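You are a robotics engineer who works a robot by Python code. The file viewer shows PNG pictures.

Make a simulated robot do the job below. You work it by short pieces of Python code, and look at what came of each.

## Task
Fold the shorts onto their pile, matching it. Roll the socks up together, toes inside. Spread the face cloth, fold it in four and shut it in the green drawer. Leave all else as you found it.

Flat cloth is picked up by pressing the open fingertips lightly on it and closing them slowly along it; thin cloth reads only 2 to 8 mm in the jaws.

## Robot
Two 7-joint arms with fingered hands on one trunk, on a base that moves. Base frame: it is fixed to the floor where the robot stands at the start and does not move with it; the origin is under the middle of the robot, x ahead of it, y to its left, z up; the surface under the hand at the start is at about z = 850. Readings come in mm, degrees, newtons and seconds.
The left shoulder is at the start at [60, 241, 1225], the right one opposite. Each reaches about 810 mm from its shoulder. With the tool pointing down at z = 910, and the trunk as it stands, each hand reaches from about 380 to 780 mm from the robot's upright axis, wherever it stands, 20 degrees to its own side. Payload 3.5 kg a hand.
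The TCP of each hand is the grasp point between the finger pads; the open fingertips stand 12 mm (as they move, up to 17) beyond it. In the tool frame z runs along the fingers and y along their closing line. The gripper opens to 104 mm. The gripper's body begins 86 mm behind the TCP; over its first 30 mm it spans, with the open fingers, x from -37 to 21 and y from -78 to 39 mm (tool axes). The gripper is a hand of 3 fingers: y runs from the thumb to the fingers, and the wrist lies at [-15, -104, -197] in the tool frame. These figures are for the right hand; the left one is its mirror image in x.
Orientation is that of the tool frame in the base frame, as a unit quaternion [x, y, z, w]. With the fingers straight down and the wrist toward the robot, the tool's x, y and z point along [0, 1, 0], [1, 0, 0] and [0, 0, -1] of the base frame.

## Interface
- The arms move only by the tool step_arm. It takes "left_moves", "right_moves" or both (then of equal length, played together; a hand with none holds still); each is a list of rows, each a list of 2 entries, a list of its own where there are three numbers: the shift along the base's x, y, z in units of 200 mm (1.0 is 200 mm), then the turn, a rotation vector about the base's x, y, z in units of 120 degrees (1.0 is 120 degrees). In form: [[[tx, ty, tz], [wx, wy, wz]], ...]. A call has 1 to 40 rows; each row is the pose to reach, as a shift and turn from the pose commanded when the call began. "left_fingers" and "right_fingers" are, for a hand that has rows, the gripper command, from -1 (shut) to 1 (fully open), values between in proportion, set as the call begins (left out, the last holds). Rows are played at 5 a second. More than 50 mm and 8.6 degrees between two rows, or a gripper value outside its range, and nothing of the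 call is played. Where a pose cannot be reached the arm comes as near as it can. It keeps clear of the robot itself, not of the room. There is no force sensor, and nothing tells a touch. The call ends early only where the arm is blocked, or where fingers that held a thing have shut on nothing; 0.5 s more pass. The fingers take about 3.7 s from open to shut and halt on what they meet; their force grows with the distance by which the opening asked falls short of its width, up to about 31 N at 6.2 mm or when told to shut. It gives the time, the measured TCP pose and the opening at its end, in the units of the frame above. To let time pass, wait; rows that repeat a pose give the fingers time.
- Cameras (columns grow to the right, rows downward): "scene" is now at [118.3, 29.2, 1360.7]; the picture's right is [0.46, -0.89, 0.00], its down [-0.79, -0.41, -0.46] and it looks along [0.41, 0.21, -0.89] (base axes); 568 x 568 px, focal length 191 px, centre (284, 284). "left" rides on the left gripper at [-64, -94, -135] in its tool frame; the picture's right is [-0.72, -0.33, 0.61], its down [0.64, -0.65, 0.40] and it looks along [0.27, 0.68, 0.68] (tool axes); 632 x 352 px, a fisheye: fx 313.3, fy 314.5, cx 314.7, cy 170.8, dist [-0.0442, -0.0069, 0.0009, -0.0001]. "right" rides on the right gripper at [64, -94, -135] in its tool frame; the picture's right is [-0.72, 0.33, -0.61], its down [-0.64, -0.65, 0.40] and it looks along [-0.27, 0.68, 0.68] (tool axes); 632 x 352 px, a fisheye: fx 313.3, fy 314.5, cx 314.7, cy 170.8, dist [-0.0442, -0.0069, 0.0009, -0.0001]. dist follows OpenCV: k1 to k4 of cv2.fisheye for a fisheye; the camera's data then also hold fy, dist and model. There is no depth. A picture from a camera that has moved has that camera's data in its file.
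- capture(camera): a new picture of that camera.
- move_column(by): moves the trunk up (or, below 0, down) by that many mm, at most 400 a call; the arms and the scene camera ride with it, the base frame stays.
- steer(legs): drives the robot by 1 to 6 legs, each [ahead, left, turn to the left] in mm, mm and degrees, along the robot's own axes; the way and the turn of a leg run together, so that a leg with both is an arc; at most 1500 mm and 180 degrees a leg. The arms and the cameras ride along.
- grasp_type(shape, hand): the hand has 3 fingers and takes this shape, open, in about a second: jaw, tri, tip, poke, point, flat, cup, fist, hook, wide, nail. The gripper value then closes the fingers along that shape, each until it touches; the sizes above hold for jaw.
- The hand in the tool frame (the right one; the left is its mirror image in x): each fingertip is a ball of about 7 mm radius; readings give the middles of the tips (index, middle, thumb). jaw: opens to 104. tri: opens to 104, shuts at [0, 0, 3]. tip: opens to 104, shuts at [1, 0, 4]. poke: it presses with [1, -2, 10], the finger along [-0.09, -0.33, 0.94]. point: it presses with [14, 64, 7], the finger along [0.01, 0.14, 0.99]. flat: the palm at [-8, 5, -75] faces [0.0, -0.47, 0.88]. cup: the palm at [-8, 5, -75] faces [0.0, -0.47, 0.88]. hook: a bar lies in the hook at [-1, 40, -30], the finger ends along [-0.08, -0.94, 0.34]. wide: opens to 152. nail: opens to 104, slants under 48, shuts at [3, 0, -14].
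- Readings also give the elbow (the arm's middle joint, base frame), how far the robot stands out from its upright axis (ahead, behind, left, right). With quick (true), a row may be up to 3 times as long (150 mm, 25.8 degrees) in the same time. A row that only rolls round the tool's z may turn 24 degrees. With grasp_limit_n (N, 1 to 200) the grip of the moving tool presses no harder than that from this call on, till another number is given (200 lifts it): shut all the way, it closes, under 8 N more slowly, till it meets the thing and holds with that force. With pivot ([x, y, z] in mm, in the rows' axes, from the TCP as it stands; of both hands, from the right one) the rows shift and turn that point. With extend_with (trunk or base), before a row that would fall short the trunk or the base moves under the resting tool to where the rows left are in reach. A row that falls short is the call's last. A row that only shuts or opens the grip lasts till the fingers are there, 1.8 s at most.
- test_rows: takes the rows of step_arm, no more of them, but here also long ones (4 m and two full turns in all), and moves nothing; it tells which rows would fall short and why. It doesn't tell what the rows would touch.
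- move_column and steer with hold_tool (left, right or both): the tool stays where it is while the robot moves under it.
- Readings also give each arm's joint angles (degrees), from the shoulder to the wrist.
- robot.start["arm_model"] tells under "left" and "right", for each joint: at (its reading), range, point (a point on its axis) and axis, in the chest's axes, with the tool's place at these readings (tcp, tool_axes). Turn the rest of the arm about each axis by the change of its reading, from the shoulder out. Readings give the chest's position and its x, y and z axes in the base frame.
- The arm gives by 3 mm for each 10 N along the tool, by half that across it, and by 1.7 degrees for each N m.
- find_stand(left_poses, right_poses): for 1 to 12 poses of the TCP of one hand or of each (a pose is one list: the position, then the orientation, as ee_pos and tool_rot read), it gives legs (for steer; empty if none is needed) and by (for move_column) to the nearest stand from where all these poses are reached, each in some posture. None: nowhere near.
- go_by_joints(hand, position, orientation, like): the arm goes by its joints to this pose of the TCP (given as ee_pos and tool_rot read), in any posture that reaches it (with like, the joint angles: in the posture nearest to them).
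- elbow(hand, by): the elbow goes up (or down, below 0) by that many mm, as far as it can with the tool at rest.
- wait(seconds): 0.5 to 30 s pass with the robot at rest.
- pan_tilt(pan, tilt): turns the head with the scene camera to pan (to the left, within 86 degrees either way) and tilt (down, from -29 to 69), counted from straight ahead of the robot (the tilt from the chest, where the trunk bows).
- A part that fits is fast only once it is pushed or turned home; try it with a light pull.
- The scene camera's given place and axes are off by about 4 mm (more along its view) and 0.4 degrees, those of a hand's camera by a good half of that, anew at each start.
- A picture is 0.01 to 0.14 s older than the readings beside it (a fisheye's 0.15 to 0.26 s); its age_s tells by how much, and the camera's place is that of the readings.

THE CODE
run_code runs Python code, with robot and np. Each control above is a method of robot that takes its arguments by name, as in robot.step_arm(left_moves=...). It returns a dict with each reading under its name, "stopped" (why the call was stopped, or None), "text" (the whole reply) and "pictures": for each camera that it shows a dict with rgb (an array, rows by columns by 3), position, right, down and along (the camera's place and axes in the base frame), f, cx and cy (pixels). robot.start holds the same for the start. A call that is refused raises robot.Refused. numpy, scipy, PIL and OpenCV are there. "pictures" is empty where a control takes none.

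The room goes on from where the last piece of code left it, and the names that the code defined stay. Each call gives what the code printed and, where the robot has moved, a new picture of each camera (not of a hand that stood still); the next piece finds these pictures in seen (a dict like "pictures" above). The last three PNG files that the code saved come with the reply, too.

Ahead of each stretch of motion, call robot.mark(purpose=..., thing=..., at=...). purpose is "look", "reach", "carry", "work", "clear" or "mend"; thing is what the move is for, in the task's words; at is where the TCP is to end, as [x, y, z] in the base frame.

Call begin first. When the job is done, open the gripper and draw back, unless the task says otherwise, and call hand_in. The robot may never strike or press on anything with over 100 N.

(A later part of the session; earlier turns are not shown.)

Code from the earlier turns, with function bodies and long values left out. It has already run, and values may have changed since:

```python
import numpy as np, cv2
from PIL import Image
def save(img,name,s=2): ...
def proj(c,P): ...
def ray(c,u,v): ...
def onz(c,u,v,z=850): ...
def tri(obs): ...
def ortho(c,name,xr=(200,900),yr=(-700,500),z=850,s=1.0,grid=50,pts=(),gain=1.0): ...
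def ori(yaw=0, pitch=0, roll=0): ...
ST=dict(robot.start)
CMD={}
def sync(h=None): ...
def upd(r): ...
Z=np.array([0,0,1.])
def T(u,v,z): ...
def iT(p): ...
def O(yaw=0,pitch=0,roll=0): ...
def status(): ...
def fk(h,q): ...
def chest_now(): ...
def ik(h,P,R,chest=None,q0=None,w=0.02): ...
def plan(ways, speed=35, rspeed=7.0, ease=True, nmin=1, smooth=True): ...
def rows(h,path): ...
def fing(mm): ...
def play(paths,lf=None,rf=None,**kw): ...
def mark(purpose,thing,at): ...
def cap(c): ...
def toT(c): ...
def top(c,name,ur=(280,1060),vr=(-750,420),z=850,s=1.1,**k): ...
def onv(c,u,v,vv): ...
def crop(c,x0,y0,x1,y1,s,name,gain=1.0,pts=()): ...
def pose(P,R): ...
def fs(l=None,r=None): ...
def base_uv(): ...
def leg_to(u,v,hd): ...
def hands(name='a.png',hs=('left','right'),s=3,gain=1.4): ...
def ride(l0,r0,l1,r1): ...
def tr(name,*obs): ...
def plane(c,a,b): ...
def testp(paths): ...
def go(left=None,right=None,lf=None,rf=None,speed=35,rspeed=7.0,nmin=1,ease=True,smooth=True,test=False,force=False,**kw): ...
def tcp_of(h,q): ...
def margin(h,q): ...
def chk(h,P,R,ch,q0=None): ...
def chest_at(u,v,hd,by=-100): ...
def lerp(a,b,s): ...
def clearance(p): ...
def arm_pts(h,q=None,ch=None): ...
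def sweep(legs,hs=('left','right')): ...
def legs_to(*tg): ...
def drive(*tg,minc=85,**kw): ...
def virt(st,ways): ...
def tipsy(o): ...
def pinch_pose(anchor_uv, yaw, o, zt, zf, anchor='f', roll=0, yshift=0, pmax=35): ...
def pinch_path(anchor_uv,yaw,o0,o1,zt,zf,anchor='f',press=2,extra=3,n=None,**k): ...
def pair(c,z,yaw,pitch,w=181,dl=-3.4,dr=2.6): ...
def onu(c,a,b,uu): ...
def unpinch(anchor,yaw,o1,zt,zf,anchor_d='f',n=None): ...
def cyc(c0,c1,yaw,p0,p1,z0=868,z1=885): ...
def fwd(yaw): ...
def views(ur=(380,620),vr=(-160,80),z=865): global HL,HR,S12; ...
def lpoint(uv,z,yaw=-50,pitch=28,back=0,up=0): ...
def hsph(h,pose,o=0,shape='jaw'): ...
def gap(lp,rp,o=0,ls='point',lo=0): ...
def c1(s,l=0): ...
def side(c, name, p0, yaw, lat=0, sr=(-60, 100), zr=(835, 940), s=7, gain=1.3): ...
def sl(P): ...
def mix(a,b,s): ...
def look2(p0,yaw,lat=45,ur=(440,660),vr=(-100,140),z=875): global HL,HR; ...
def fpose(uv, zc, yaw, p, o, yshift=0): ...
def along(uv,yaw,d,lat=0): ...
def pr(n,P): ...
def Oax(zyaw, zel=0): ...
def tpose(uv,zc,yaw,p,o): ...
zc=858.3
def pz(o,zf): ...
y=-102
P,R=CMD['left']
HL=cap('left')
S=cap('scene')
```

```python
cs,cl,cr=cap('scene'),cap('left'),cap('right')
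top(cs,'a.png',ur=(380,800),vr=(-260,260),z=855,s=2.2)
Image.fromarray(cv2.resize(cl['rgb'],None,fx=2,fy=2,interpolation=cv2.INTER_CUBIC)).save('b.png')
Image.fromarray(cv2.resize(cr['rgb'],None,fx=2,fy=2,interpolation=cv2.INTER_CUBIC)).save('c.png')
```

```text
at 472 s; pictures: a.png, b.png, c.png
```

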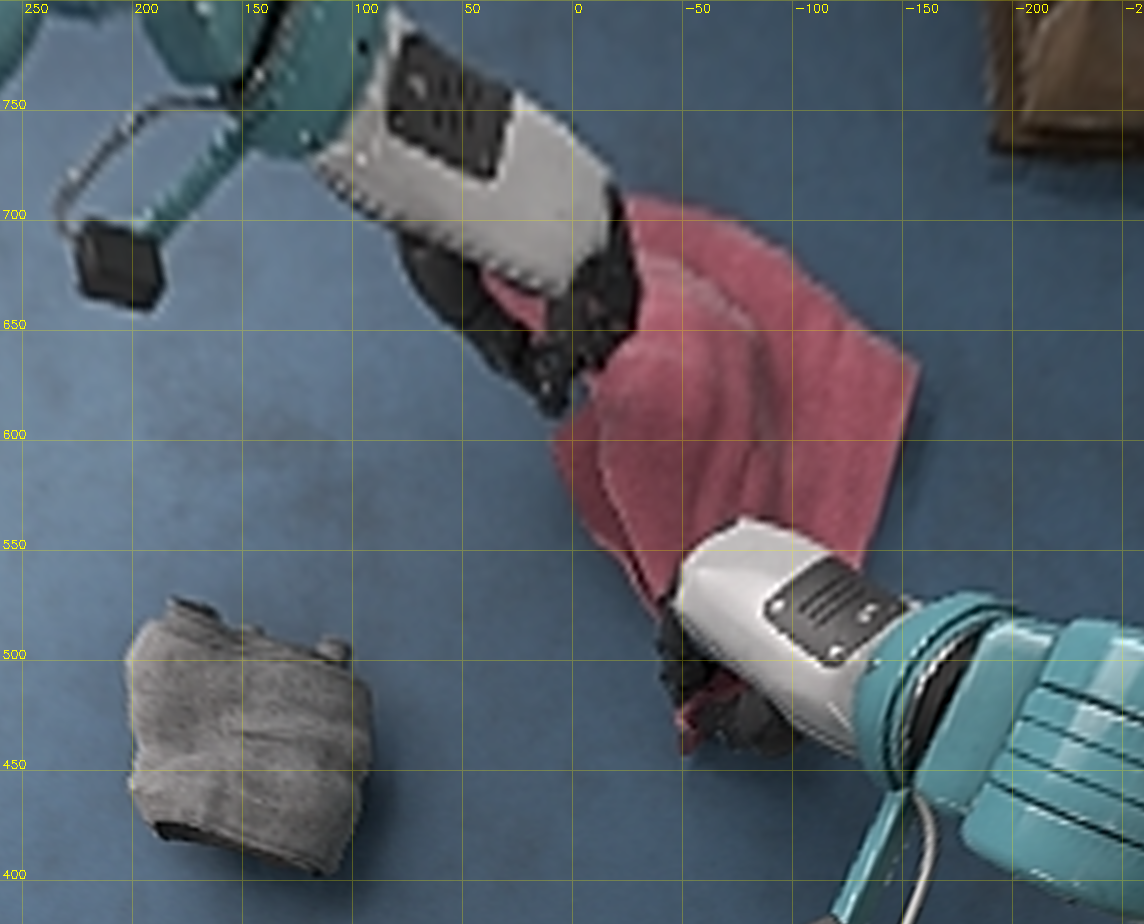

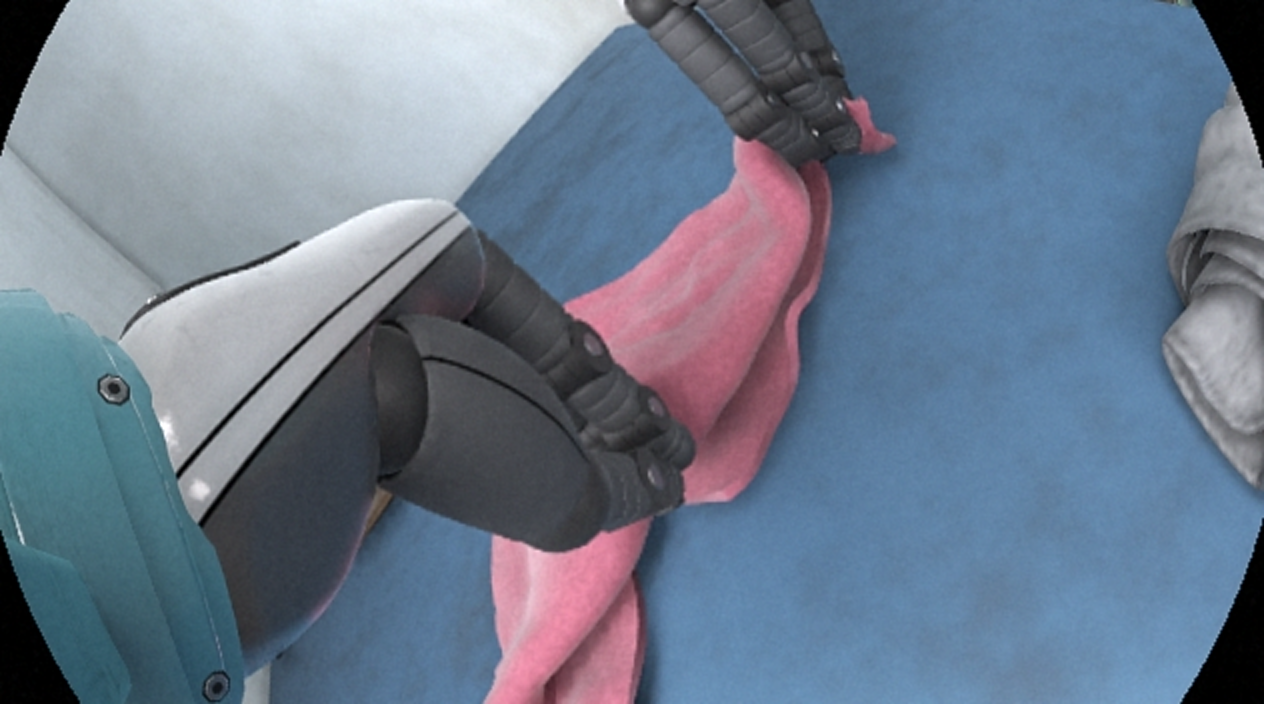

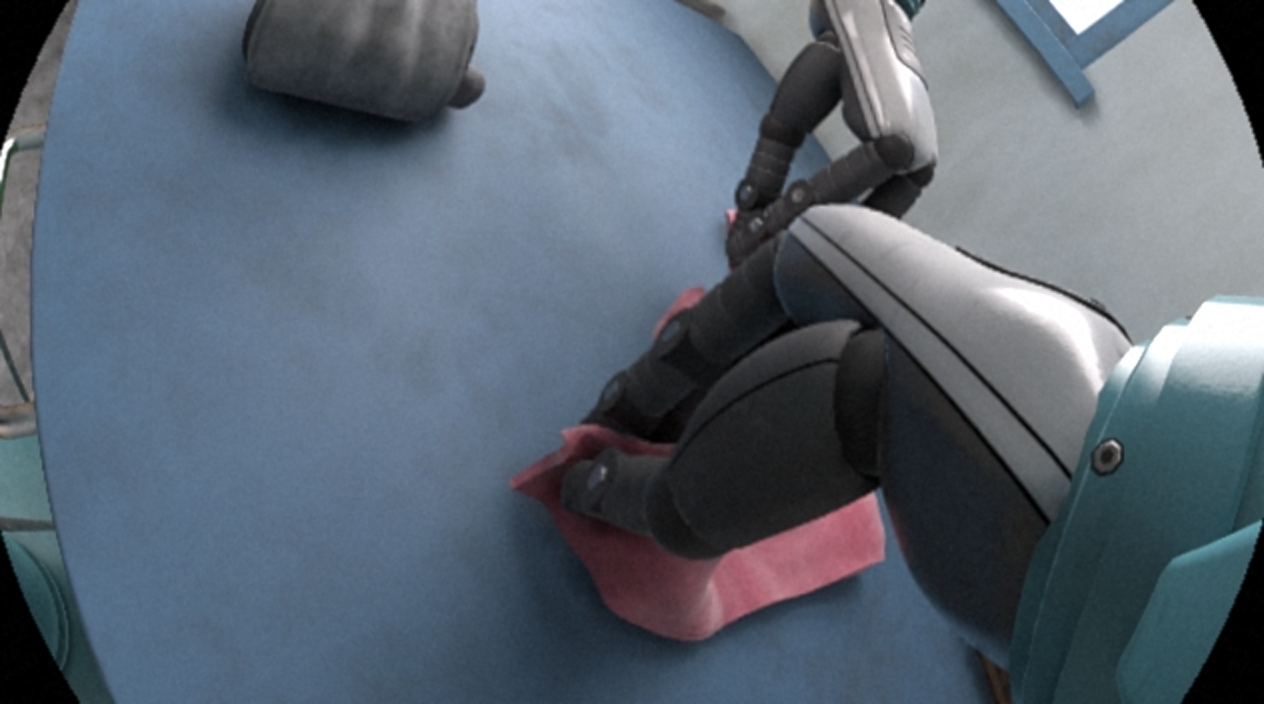

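```python
crop(cl,310,150,430,290,7,'a.png',gain=1.1)
top(cl,'b.png',ur=(520,700),vr=(-90,70),z=854,s=5.5)
for n,(x,y) in dict(D=(368,249),h1=(399,185),h2=(344,251),f1=(352,226),f2=(372,185)).items():
    print(n,[iT(onz(cl,x,y,z)).round(1).tolist() for z in (853,858,865)])
print(zc)
for k in ST:
    if 'tip' in k: print(k,ST[k])
```

```text
D [[606.9, 5.1, 853.0], [605.8, 9.7, 858.0], [604.2, 16.1, 865.0]]
h1 [[563.3, -14.5, 853.0], [563.7, -9.2, 858.0], [564.2, -1.9, 865.0]]
h2 [[621.0, -9.5, 853.0], [619.4, -4.4, 858.0], [617.2, 2.7, 865.0]]
f1 [[606.1, -21.3, 853.0], [605.0, -15.8, 858.0], [603.5, -8.1, 865.0]]
f2 [[575.9, -35.8, 853.0], [575.8, -29.8, 858.0], [575.7, -21.4, 865.0]]
858.3
left_fingertips [[-6.8, 3.4, 5.0], [10.8, 1.8, 3.4], [0.5, -4.6, 3.7]]
right_fingertips [[5.9, 6.3, 4.5], [-6.4, 6.1, 3.9], [2.0, -8.9, 2.9]]
at 472 s; pictures: a.png, b.png
```

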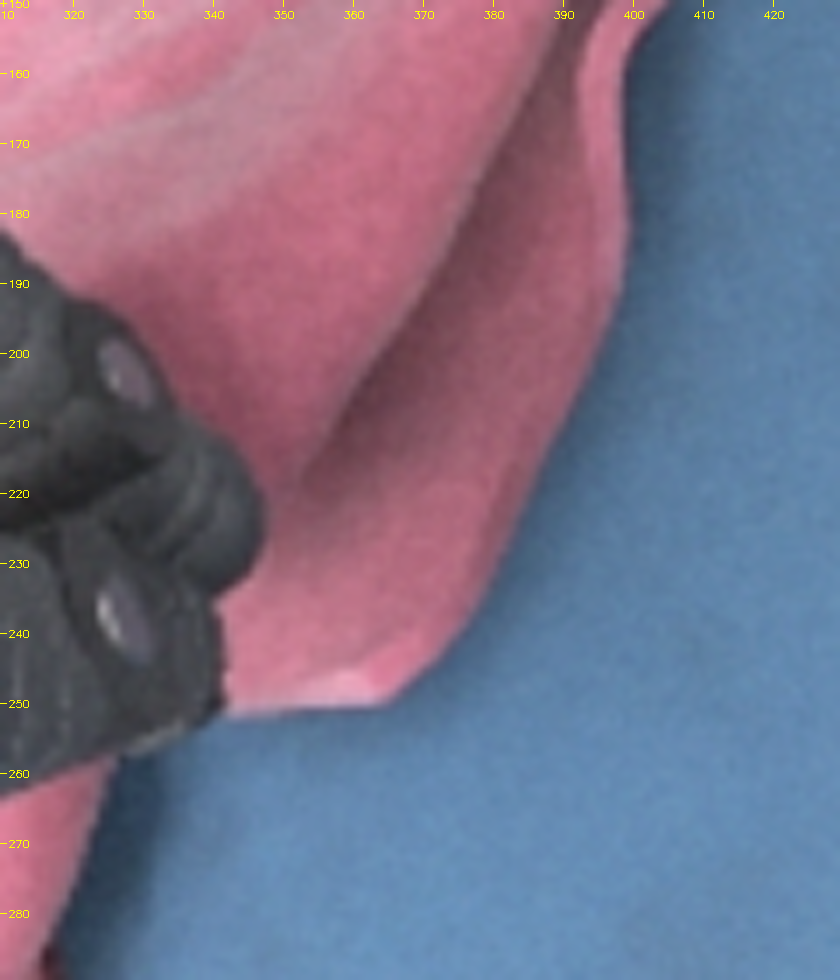

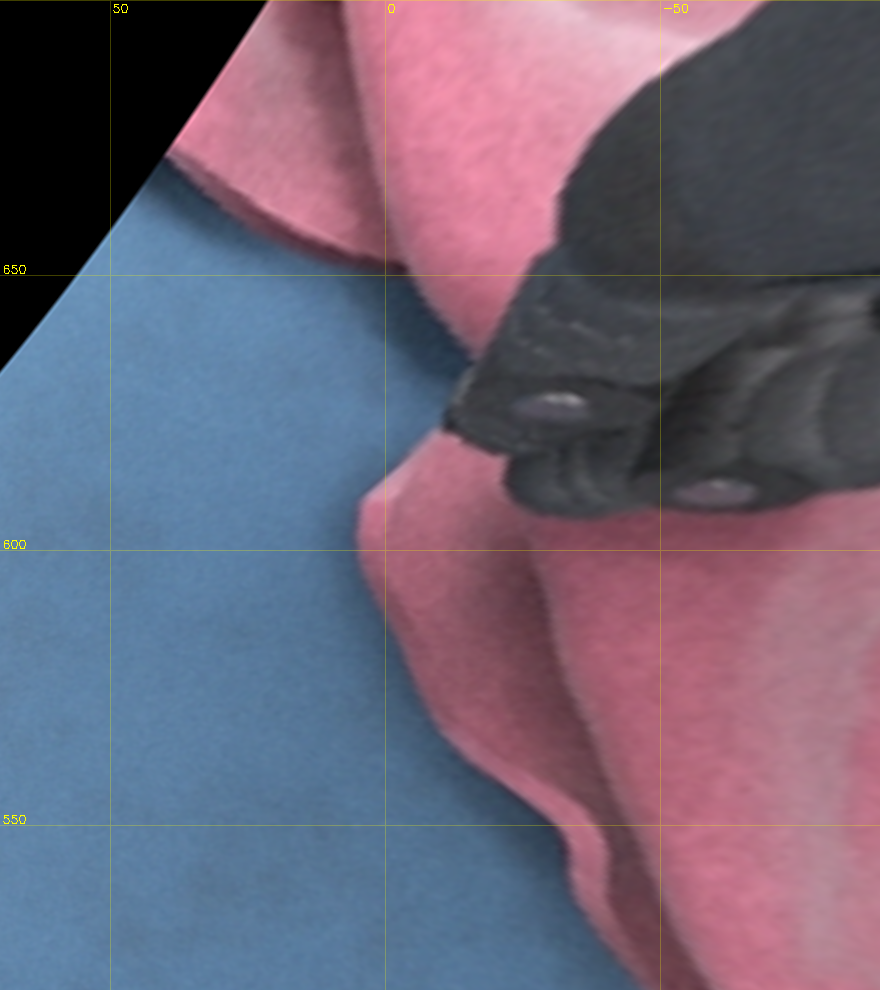

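```python
yaw=-104
tuv=(603,-3.5)
p0=tpose((606,6),866,yaw,22,0); p1=tpose(tuv,862.5,yaw,22,0); p2=tpose(tuv,857.6,yaw,22,0)
mark('reach','face cloth',p2[0])
print('gap',gap(p2,CMD['right'],0,'jaw',0), gap(tpose(tuv,857.6,yaw,4,46),CMD['right'],0,'jaw',46))
go(left=[p0,p1,p2],speed=[14,7,4])
cl=cap('left'); crop(cl,250,110,450,310,4,'a.png',gain=1.1)
status(); print(ST['left_fingertips'])
for o in (0,12,24,36,46): print(o,pz(o,856))
```

```text
gap 71.80487609206132 50.25685609990535
t 473.0 stopped None base [129.7, 47.0, 8.2] uv [135.  30.] chest [ 174.   28. 1229.] pitch 6.3 travel [-322.0, 432.0] out [570.0, 240.0, 370.0, 510.0]
  left uvz [601.5  -9.  864.2] cmd [601.6  -9.2 863.1] ypr [-1.041e+02  2.190e+01  1.000e-01] open 0.0 q [61, 15, -69, 62, 114, -61, -81] elb [ 441.  322. 1061.]
  right uvz [478.5 -61.8 880.1] cmd [479. -61. 880.] ypr [36.1  5.9  0.2] open 0.0 q [29, 46, -61, 139, 16, -70, 41] elb [ 299. -410. 1022.]
[[-4.3, -2.8, 2.7], [11.3, 0.8, 5.5], [4.1, -1.3, 0.3]]
0 16.018663407240666
12 8.603237920304226
24 5.883188445276435
36 4.470312521261369
46 3.7249438898235216
at 473 s; pictures: scene, left, a.png
```

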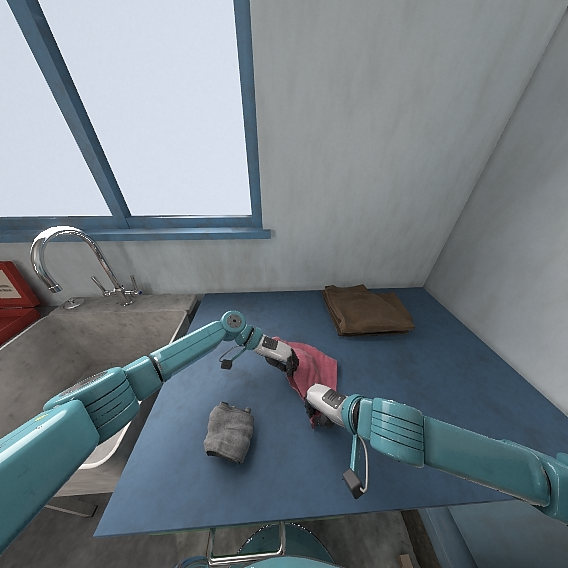

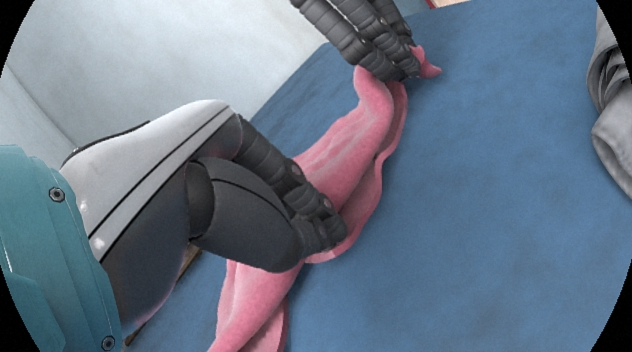

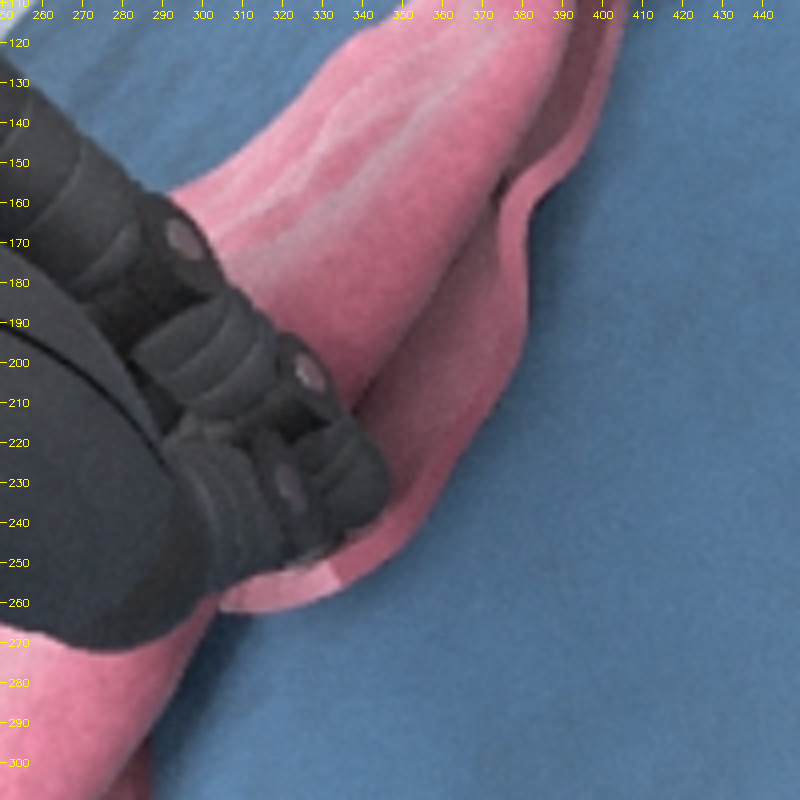

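```python
n=8; path=[]
for i in range(n+2):
    s=min(1,(i+1)/n); o=44*s
    p=min(22,pz(o,858.5)); p=max(p,22-6.5*(i+1))
    path.append(tpose(tuv,857.8,yaw,p,o))
print(testp({'left':path}).split('\n')[0])
mark('reach','face cloth',path[-1][0])
r=play({'left':path},lf=44)
cl=cap('left'); crop(cl,230,80,450,310,4,'a.png',gain=1.1)
cr=cap('right'); crop(cr,280,60,440,220,5,'b.png',gain=1.3)
status(); print(ST['left_fingertips'])
```

```text
every row is in reach
t 475.7 stopped None base [129.7, 47.0, 8.2] uv [135.  30.] chest [ 174.   28. 1228.] pitch 6.3 travel [-322.0, 432.0] out [560.0, 240.0, 340.0, 510.0]
  left uvz [596.1 -33.  866.3] cmd [596.  -31.6 863.9] ypr [-1.039e+02  6.500e+00  1.000e-01] open 44.2 q [70, 11, -81, 67, 102, -57, -62] elb [ 464.  298. 1095.]
  right uvz [478.5 -62.  880.1] cmd [479. -61. 880.] ypr [36.1  5.9  0.2] open 0.0 q [29, 46, -61, 139, 16, -70, 41] elb [ 299. -410. 1021.]
[[-6.5, 29.2, 3.7], [11.0, 33.2, 3.6], [-0.7, -29.4, 1.7]]
at 476 s; pictures: scene, left, a.png, b.png
```

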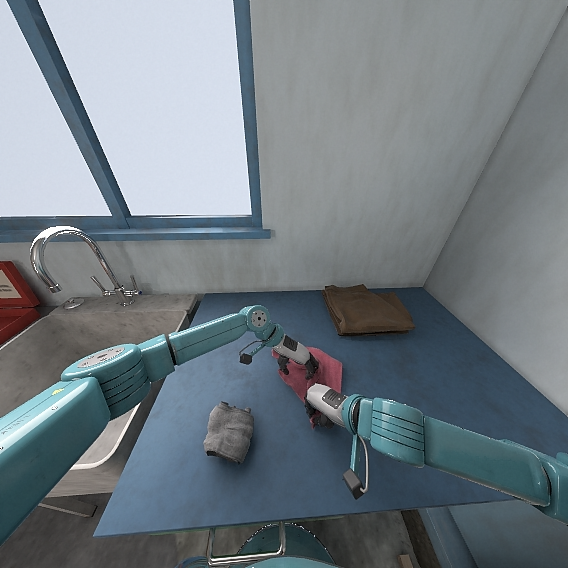

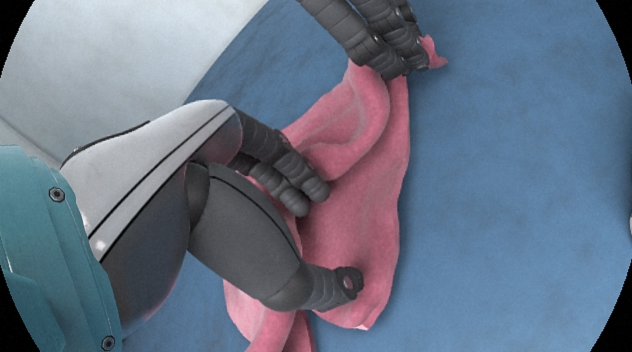

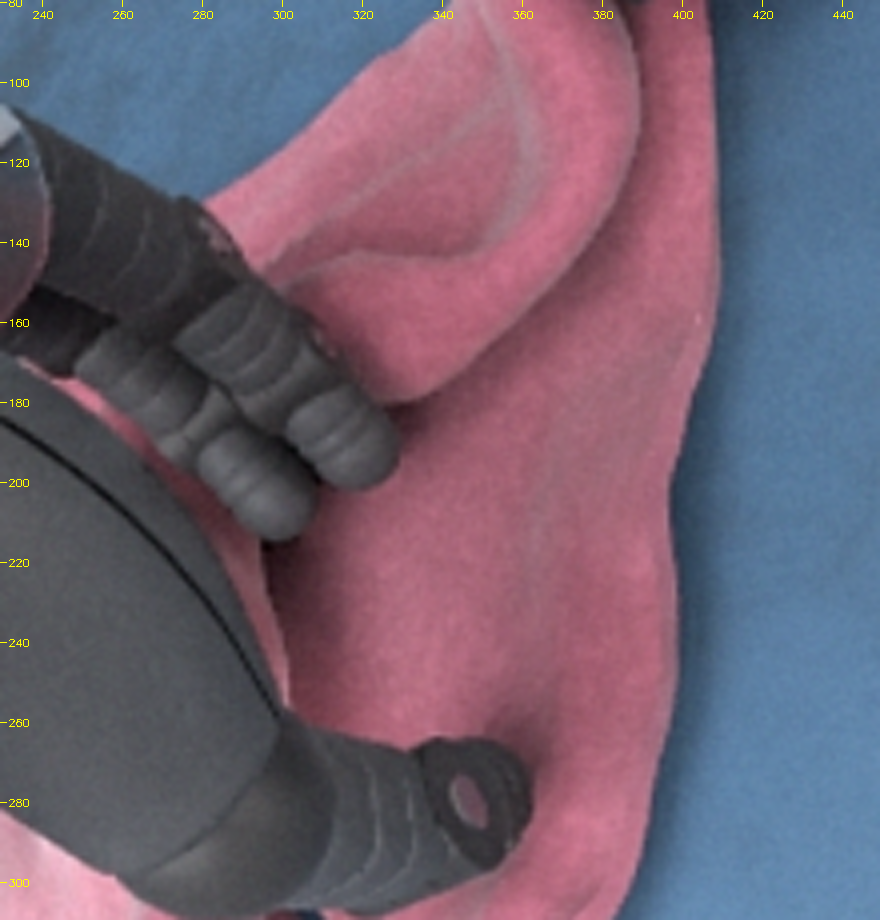

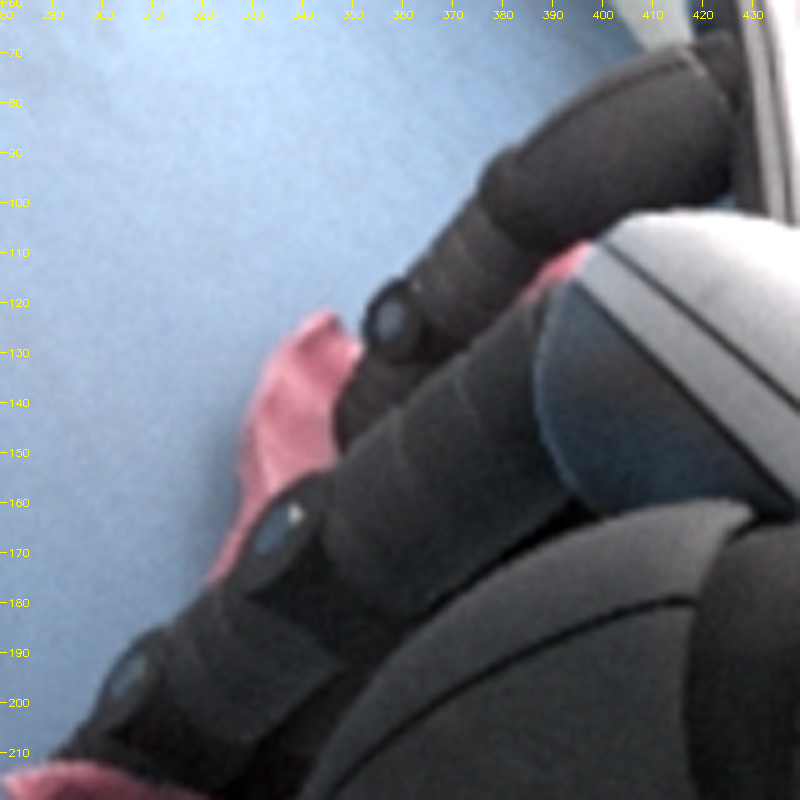

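```python
tuv=(603,-4.5)
P,R=pinch_pose(tuv,yaw,44,852.5,852.5,'t')
go(left=[(P-1.8*Z,R)],speed=3,rspeed=2.5)
print(ST['left_fingertips'],iT(ST['left_ee_pos']))
path=pinch_path(tuv,yaw,44,0,852.5,852.5,'t',press=1.8)
mark('reach','face cloth',path[-1][0])
r=play({'left':path},lf=0)
cl=cap('left'); crop(cl,230,100,450,330,4,'a.png',gain=1.1)
cr=cap('right'); crop(cr,280,60,440,220,5,'b.png',gain=1.3)
status(); print(ST['left_fingertips'])
```

```text
[[-6.5, 29.2, 3.7], [11.0, 29.1, 3.9], [0.2, -32.2, 3.1]] [596.31297499 -33.62210376 864.4       ]
t 479.9 stopped None base [129.7, 47.0, 8.2] uv [135.  30.] chest [ 174.   28. 1228.] pitch 6.3 travel [-322.0, 432.0] out [560.0, 240.0, 350.0, 510.0]
  left uvz [600.9 -16.7 865.2] cmd [600.3 -15.4 861.6] ypr [-104.1    5.     0.4] open 0.0 q [70, 12, -81, 68, 101, -58, -62] elb [ 464.  307. 1096.]
  right uvz [478.6 -61.7 880.1] cmd [479. -61. 880.] ypr [36.3  5.9  0.2] open 0.0 q [29, 46, -61, 139, 16, -70, 41] elb [ 299. -410. 1021.]
[[-5.9, 4.0, 4.1], [8.8, 5.0, 4.8], [0.3, -12.7, 4.1]]
at 480 s; pictures: scene, left, a.png, b.png
```

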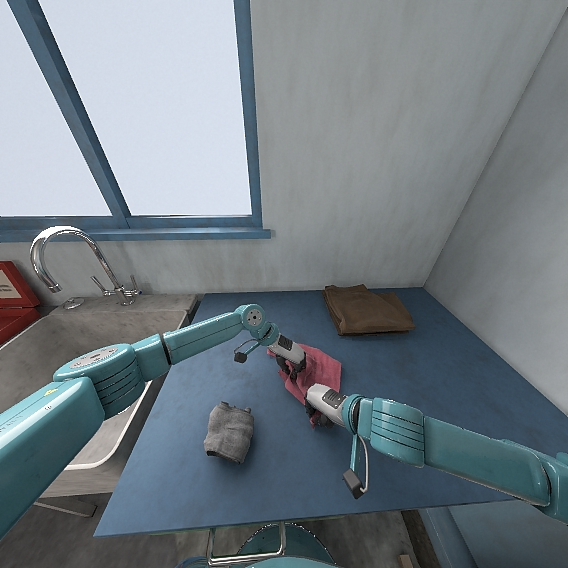

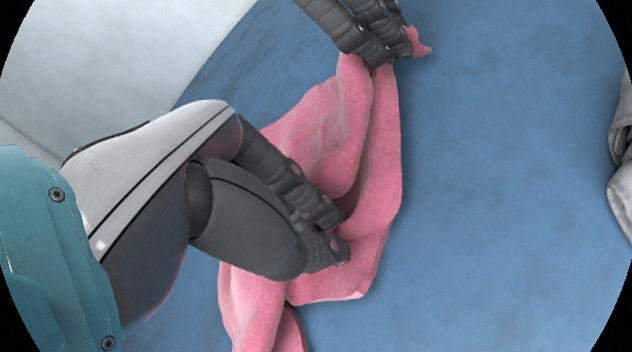

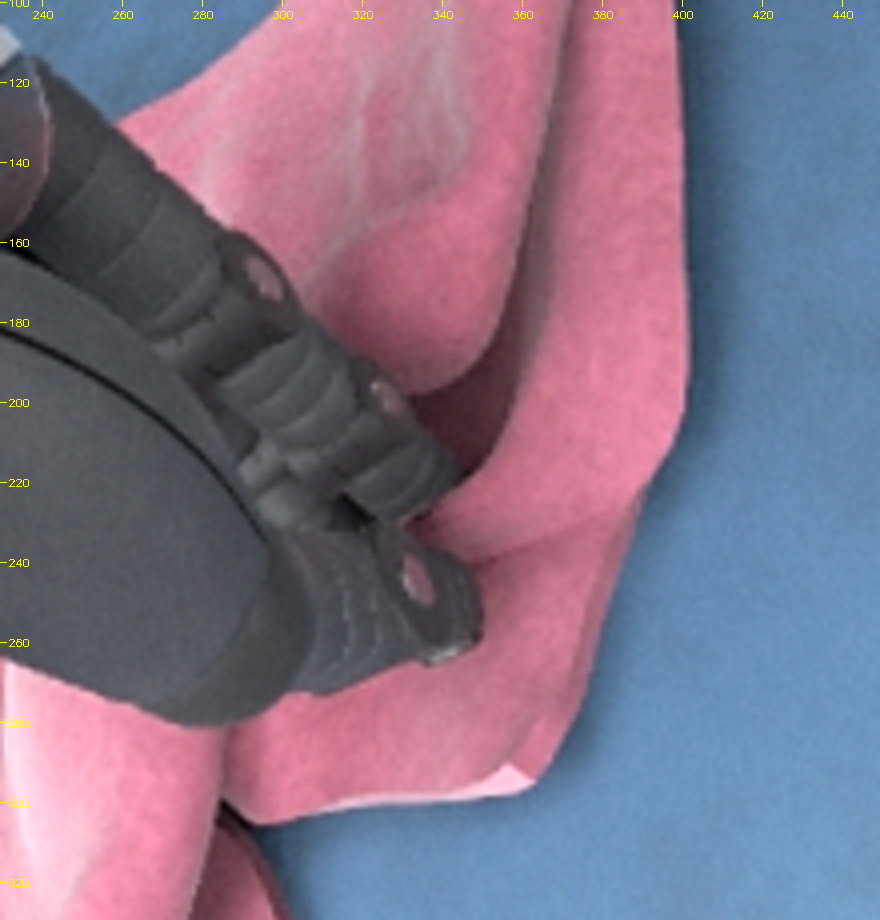

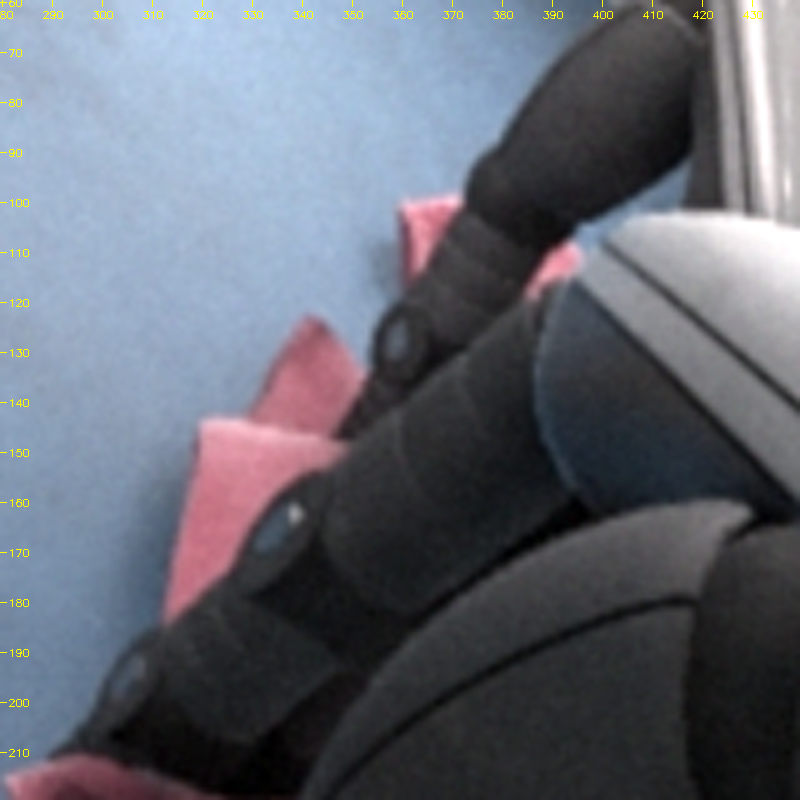

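```python
def pair(M,ang,sep,yl,yr,pl=5,pr_=5,dz=0):
    c=T(*M); d=fwd(ang)*sep/2
    return (c+d+dz/2*Z,O(yl,pl)),(c-d-dz/2*Z,O(yr,pr_))
W=[pair((542,-40,900),22,130,-103,38,5,6),pair((590,-48,975),45,134,-80,52,10,10),pair((655,-56,1060),72,138,-53,68,14,14),pair((700,-60,1115),90,140,-36,76,18,18)]
for l,r_ in W: print(iT(l[0]).round(),iT(r_[0]).round(),round(gap(l,r_,0,'jaw',0)))
go(left=[w[0] for w in W],right=[w[1] for w in W],speed=28,test=True)
for h,i in (('left',0),('right',1)):
    q=np.array(ST[h+'_joint angles'])
    for w in W:
        out=ik(h,w[i][0],w[i][1],None,q); print(h,out if not isinstance(out,tuple) else [np.round(o,0) for o in out]); q=out[0] if isinstance(out,tuple) else out
```

```text
[602. -16. 900.] [482. -64. 900.] 57
[637.  -1. 975.] [543. -95. 975.] 71
[ 676.   10. 1060.] [ 634. -122. 1060.] 81
[ 700.   10. 1115.] [ 700. -130. 1115.] 86
15 rows; every row is in reach
left [array([ 73.,  14., -80.,  72., 101., -60., -57.]), np.float64(0.0), np.float64(0.0), array([ 424.,  375., 1113.])]
left [array([ 77.,  23., -77.,  87.,  91., -51., -26.]), np.float64(0.0), np.float64(0.0), array([ 415.,  423., 1139.])]
left [array([ 81.,  26., -70.,  97.,  64., -55.,  17.]), np.float64(0.0), np.float64(0.0), array([ 415.,  435., 1161.])]
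left [array([ 85.,  22., -67., 100.,  49., -65.,  39.]), np.float64(0.0), np.float64(0.0), array([ 426.,  420., 1179.])]
right [array([ 32.,  47., -59., 141.,  21., -71.,  39.]), np.float64(0.0), np.float64(0.0), array([ 360., -370., 1031.])]
right [array([ 45.,  55., -49., 133.,  57., -59.,  14.]), np.float64(0.0), np.float64(0.0), array([ 386., -401., 1091.])]
right [array([ 59.,  46., -37., 105.,  90., -71., -24.]), np.float64(0.0), np.float64(0.0), array([ 438., -361., 1108.])]
right [array([ 72.,  35., -36.,  77.,  98., -82., -43.]), np.float64(0.0), np.float64(0.0), array([ 485., -308., 1141.])]
at 480 s; pictures: scene
```

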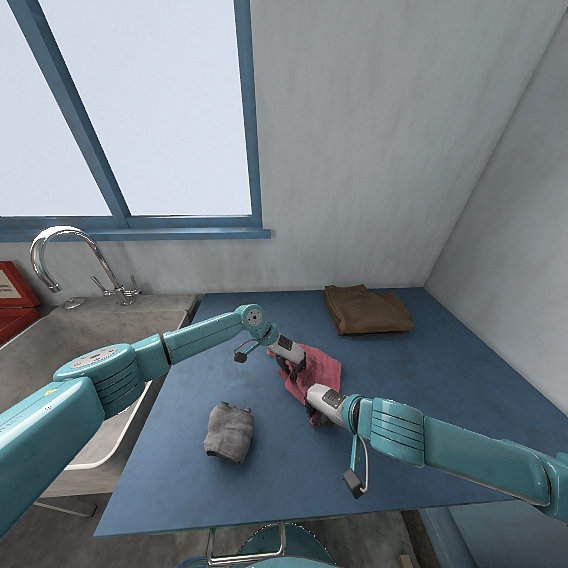

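```python
mark('work','face cloth',W[-1][0][0])
go(left=[w[0] for w in W],right=[w[1] for w in W],speed=24)
cs=cap('scene'); side(cs,'a.png',(700,-60),90,sr=(-180,180),zr=(835,1200),s=2.6,gain=1.3)
status(); print(ST['left_fingertips'],ST['right_fingertips'])
```

```text
t 483.8 stopped None base [129.7, 47.0, 8.2] uv [135.  30.] chest [ 174.   28. 1228.] pitch 6.3 travel [-322.0, 432.0] out [600.0, 240.0, 400.0, 490.0]
  left uvz [ 700.4    8.6 1115.8] cmd [ 700.   10. 1115.] ypr [-35.6  18.2  -0.2] open 0.0 q [93, 24, -77, 100, 52, -59, 46] elb [ 478.  371. 1214.]
  right uvz [ 699.5 -129.  1116.7] cmd [ 700. -130. 1115.] ypr [76.3 18.4 -0.1] open 0.0 q [76, 39, -45, 78, 105, -76, -44] elb [ 437. -383. 1159.]
[[-5.9, 4.0, 4.1], [8.5, 6.0, 5.4], [2.4, -11.4, 4.1]] [[5.9, 6.3, 4.5], [-5.6, 6.9, 5.1], [3.3, -9.5, 3.2]]
at 484 s; pictures: scene, right, left, a.png
```

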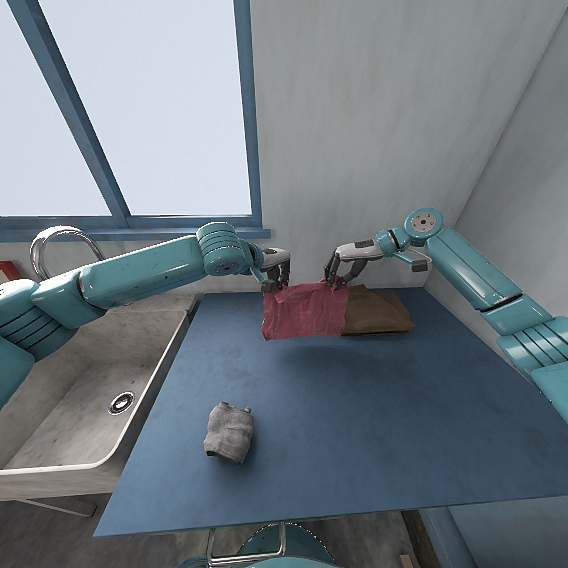

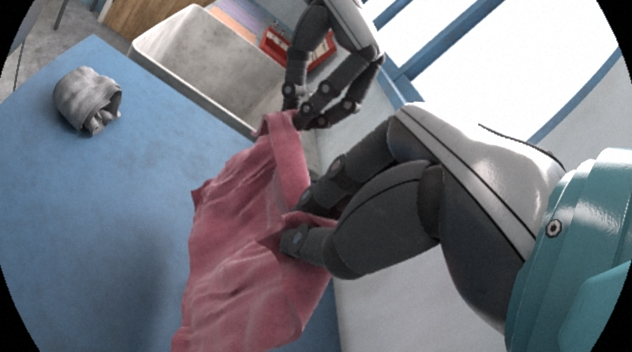

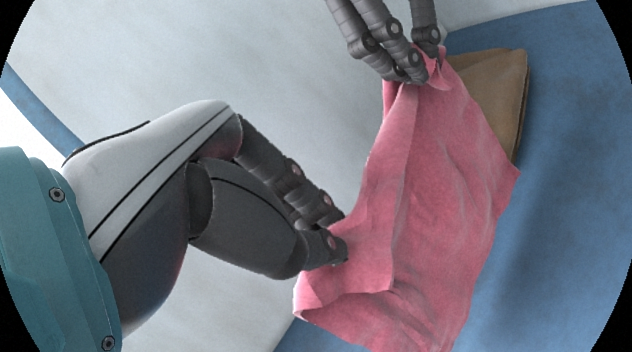

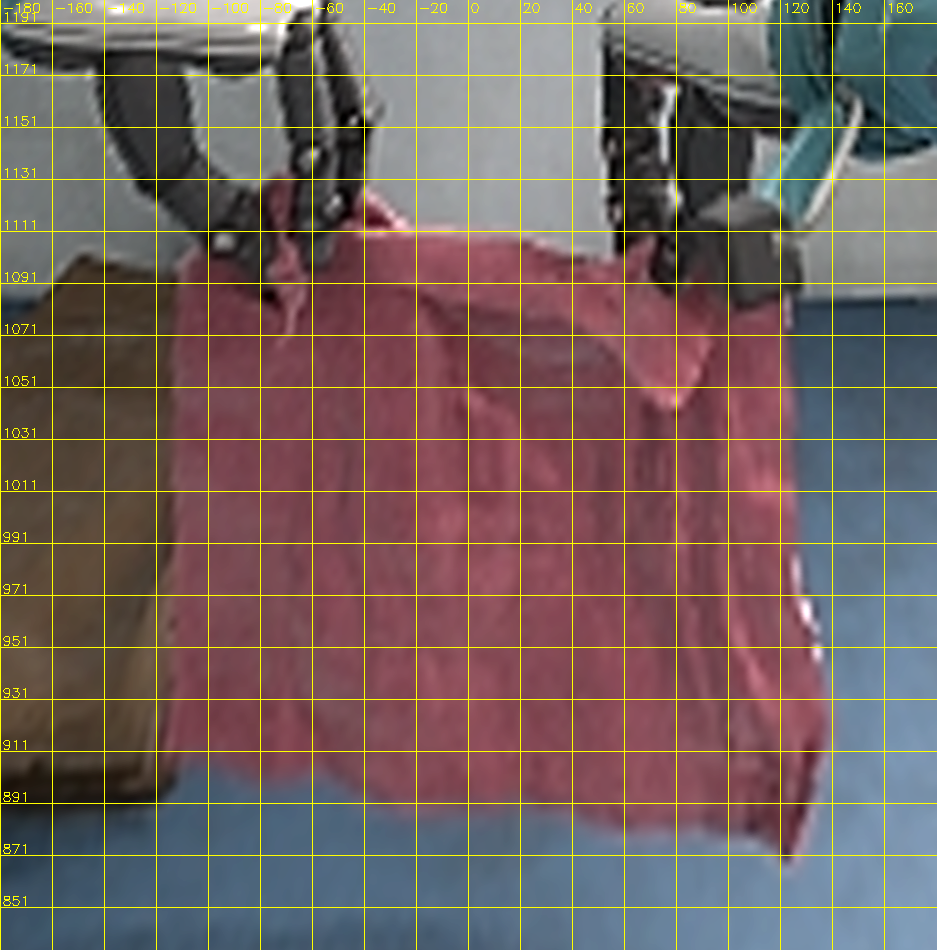

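```python
cl,cr=cap('left'),cap('right')
crop(cs,250,270,370,350,8,'a.png',gain=1.3)
crop(cr,140,150,280,352,4,'b.png',gain=1.2)
P,e=tri([(cs,341.5,334),(cl,520,172)]); print('B',iT(P).round(),np.round(e,1))
P,e=tri([(cs,266,340),(cr,192,191)]); print('C',iT(P).round(),np.round(e,1))
```

```text
B [ 698. -186.  903.] [2.3 2.3]
C [684.  65. 906.] [2.8 2.8]
at 487 s; pictures: a.png, b.png
```

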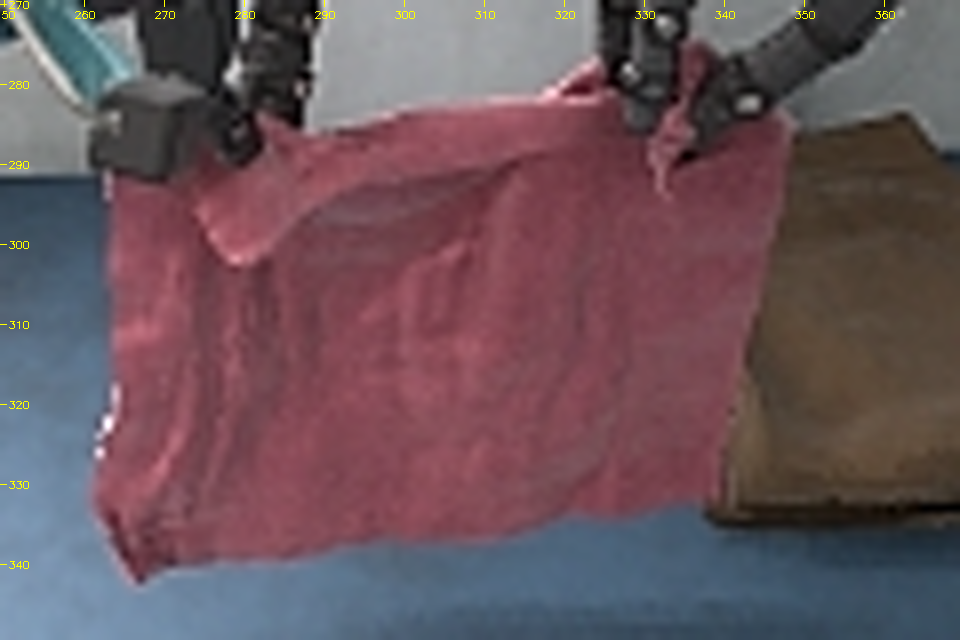

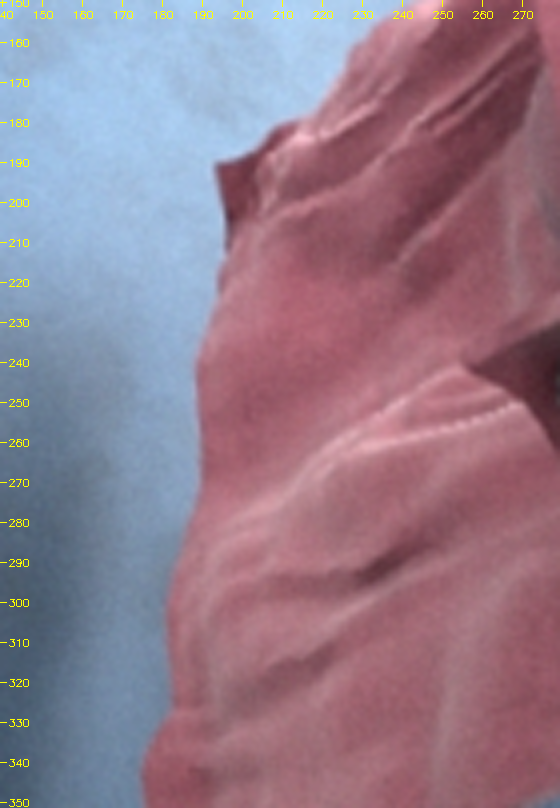

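```python
W=[pair((706,-60,1088),90,141,-36,76,18,18),pair((690,-61,1062),90,141,-36,76,17,17),pair((640,-63,1040),90,141,-36,76,15,15),pair((575,-66,1002),90,141,-36,76,12,12),pair((520,-69,945),90,141,-36,76,8,8),pair((487,-70,895),90,141,-36,76,5,5),pair((474,-70,872),90,141,-36,76,5,5)]
go(left=[w[0] for w in W],right=[w[1] for w in W],speed=22,test=True)
for h,i in (('left',0),('right',1)):
    q=np.array(ST[h+'_joint angles'])
    for w in W:
        out=ik(h,w[i][0],w[i][1],None,q); print(h,[np.round(o,0) for o in out]); q=out[0]
```

```text
19 rows; every row is in reach
left [array([ 90.,  25., -79.,  99.,  49., -56.,  45.]), np.float64(0.0), np.float64(0.0), array([ 424.,  430., 1200.])]
left [array([ 87.,  25., -80., 102.,  46., -57.,  48.]), np.float64(0.0), np.float64(0.0), array([ 421.,  433., 1186.])]
left [array([ 85.,  27., -81., 113.,  41., -63.,  56.]), np.float64(0.0), np.float64(0.0), array([ 415.,  439., 1173.])]
left [array([ 80.,  27., -85., 123.,  34., -72.,  64.]), np.float64(0.0), np.float64(0.0), array([ 411.,  437., 1150.])]
left [array([ 73.,  24., -91., 128.,  26., -77.,  69.]), np.float64(0.0), np.float64(0.0), array([ 404.,  425., 1114.])]
left [array([ 68.,  23., -96., 127.,  19., -78.,  72.]), np.float64(0.0), np.float64(0.0), array([ 394.,  415., 1084.])]
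left [array([ 64.,  22., -99., 126.,  14., -77.,  73.]), np.float64(0.0), np.float64(0.0), array([ 385.,  413., 1069.])]
right [array([ 74.,  38., -46.,  76., 104., -75., -47.]), np.float64(0.0), np.float64(0.0), array([ 481., -321., 1148.])]
right [array([ 69.,  41., -46.,  82., 104., -72., -46.]), np.float64(0.0), np.float64(0.0), array([ 469., -334., 1134.])]
right [array([ 63.,  48., -46.,  97., 102., -68., -40.]), np.float64(0.0), np.float64(0.0), array([ 440., -369., 1124.])]
right [array([ 54.,  58., -47., 113.,  98., -61., -35.]), np.float64(0.0), np.float64(0.0), array([ 400., -406., 1120.])]
right [array([ 46.,  64., -51., 123.,  90., -54., -31.]), np.float64(0.0), np.float64(0.0), array([ 368., -427., 1118.])]
right [array([ 39.,  65., -55., 126.,  80., -49., -29.]), np.float64(0.0), np.float64(0.0), array([ 351., -432., 1109.])]
right [array([ 36.,  65., -57., 126.,  77., -45., -29.]), np.float64(0.0), np.float64(0.0), array([ 343., -434., 1104.])]
at 487 s; pictures: scene
```

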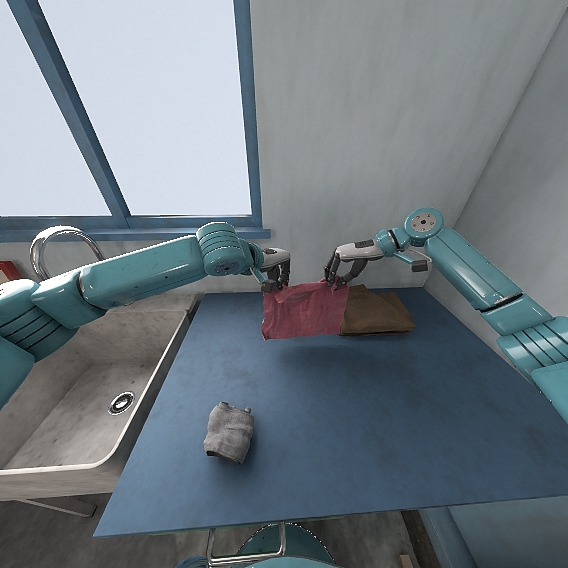

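```python
W[4]=pair((512,-69,955),90,141,-36,76,8,8); W[5]=pair((470,-70,915),90,141,-36,76,6,6)
mark('work','face cloth',W[5][0][0])
go(left=[w[0] for w in W[:6]],right=[w[1] for w in W[:6]],speed=22)
cs=cap('scene'); top(cs,'a.png',ur=(380,800),vr=(-300,220),z=855,s=2.2)
status(); print(ST['left_fingertips'],ST['right_fingertips'])
```

```text
Traceback (most recent call last):
  File "code176", line 4, in <module>
    go(left=[w[0] for w in W[:6]],right=[w[1] for w in W[:6]],speed=22)
    ~~^^^^^^^^^^^^^^^^^^^^^^^^^^^^^^^^^^^^^^^^^^^^^^^^^^^^^^^^^^^^^^^^^
  File "code32", line 11, in go
    if not t.startswith('every row is in reach'): raise RuntimeError(t.split('\n')[0])
                                                  ^^^^^^^^^^^^^^^^^^^^^^^^^^^^^^^^^^^^
RuntimeError: left hand would fall short: row 17 (row 17: the arm would meet the robot's body; short by 7.0 mm and 0.0 degrees; the last pose is in reach with the trunk moved by 50.0 mm; with extend_with the robot looks for a place from which the rows are in reach)
at 487 s; pictures: scene
```

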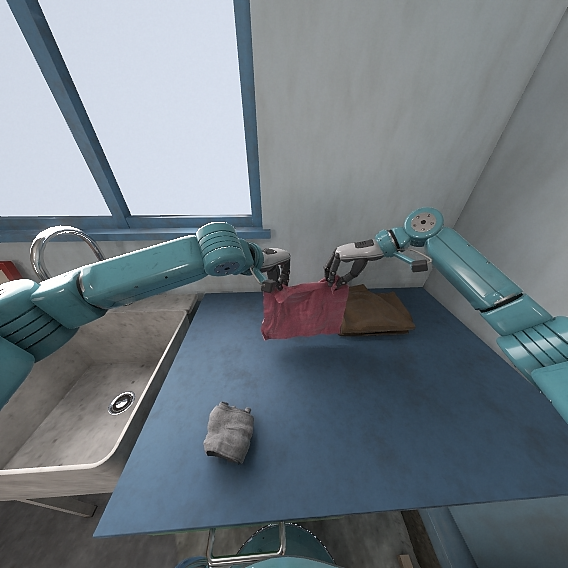

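```python
W[3]=pair((578,-66,1004),90,141,-42,76,12,12); W[4]=pair((520,-69,955),90,141,-48,76,8,8); W[5]=pair((484,-70,915),90,141,-52,76,5,5)
E=pair((490,-70,866),90,141,-52,76,3,3)
E2=(pinch_pose(along((490,0.5),-52,4),-52,50,853,853,'f'),pinch_pose(along((490,-140.5),76,5),76,50,853,853,'f'))
go(left=[w[0] for w in W[:6]]+[E[0],E2[0]],right=[w[1] for w in W[:6]]+[E[1],E2[1]],speed=22,test=True)
```

```text
21 rows; every row is in reach
at 487 s; pictures: scene
```

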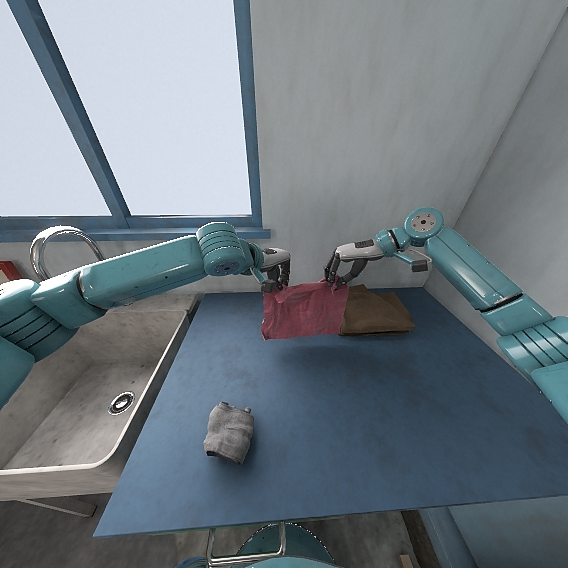

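```python
mark('work','face cloth',W[5][0][0])
go(left=[w[0] for w in W[:6]],right=[w[1] for w in W[:6]],speed=22)
cs=cap('scene'); top(cs,'a.png',ur=(380,800),vr=(-300,220),z=855,s=2.2)
status(); print(ST['left_fingertips'],ST['right_fingertips'])
```

```text
t 490.9 stopped None base [129.7, 47.0, 8.2] uv [135.  30.] chest [ 174.   28. 1229.] pitch 6.3 travel [-322.0, 432.0] out [390.0, 240.0, 410.0, 580.0]
  left uvz [ 4.845e+02 -2.000e-01  9.153e+02] cmd [4.84e+02 5.00e-01 9.15e+02] ypr [-51.9   5.2   0.2] open 0.0 q [71, 27, -94, 128, 29, -65, 56] elb [ 446.  383. 1106.]
  right uvz [ 483.9 -140.5  915.2] cmd [ 484.  -140.5  915. ] ypr [75.8  5.2 -0. ] open 0.0 q [39, 66, -53, 128, 82, -51, -27] elb [ 290. -477. 1116.]
[[-6.5, 3.9, 3.4], [8.5, 6.0, 5.4], [1.0, -11.5, 4.6]] [[5.9, 6.3, 4.5], [-5.6, 6.9, 5.1], [3.3, -9.5, 3.2]]
at 491 s; pictures: scene, right, left, a.png
```

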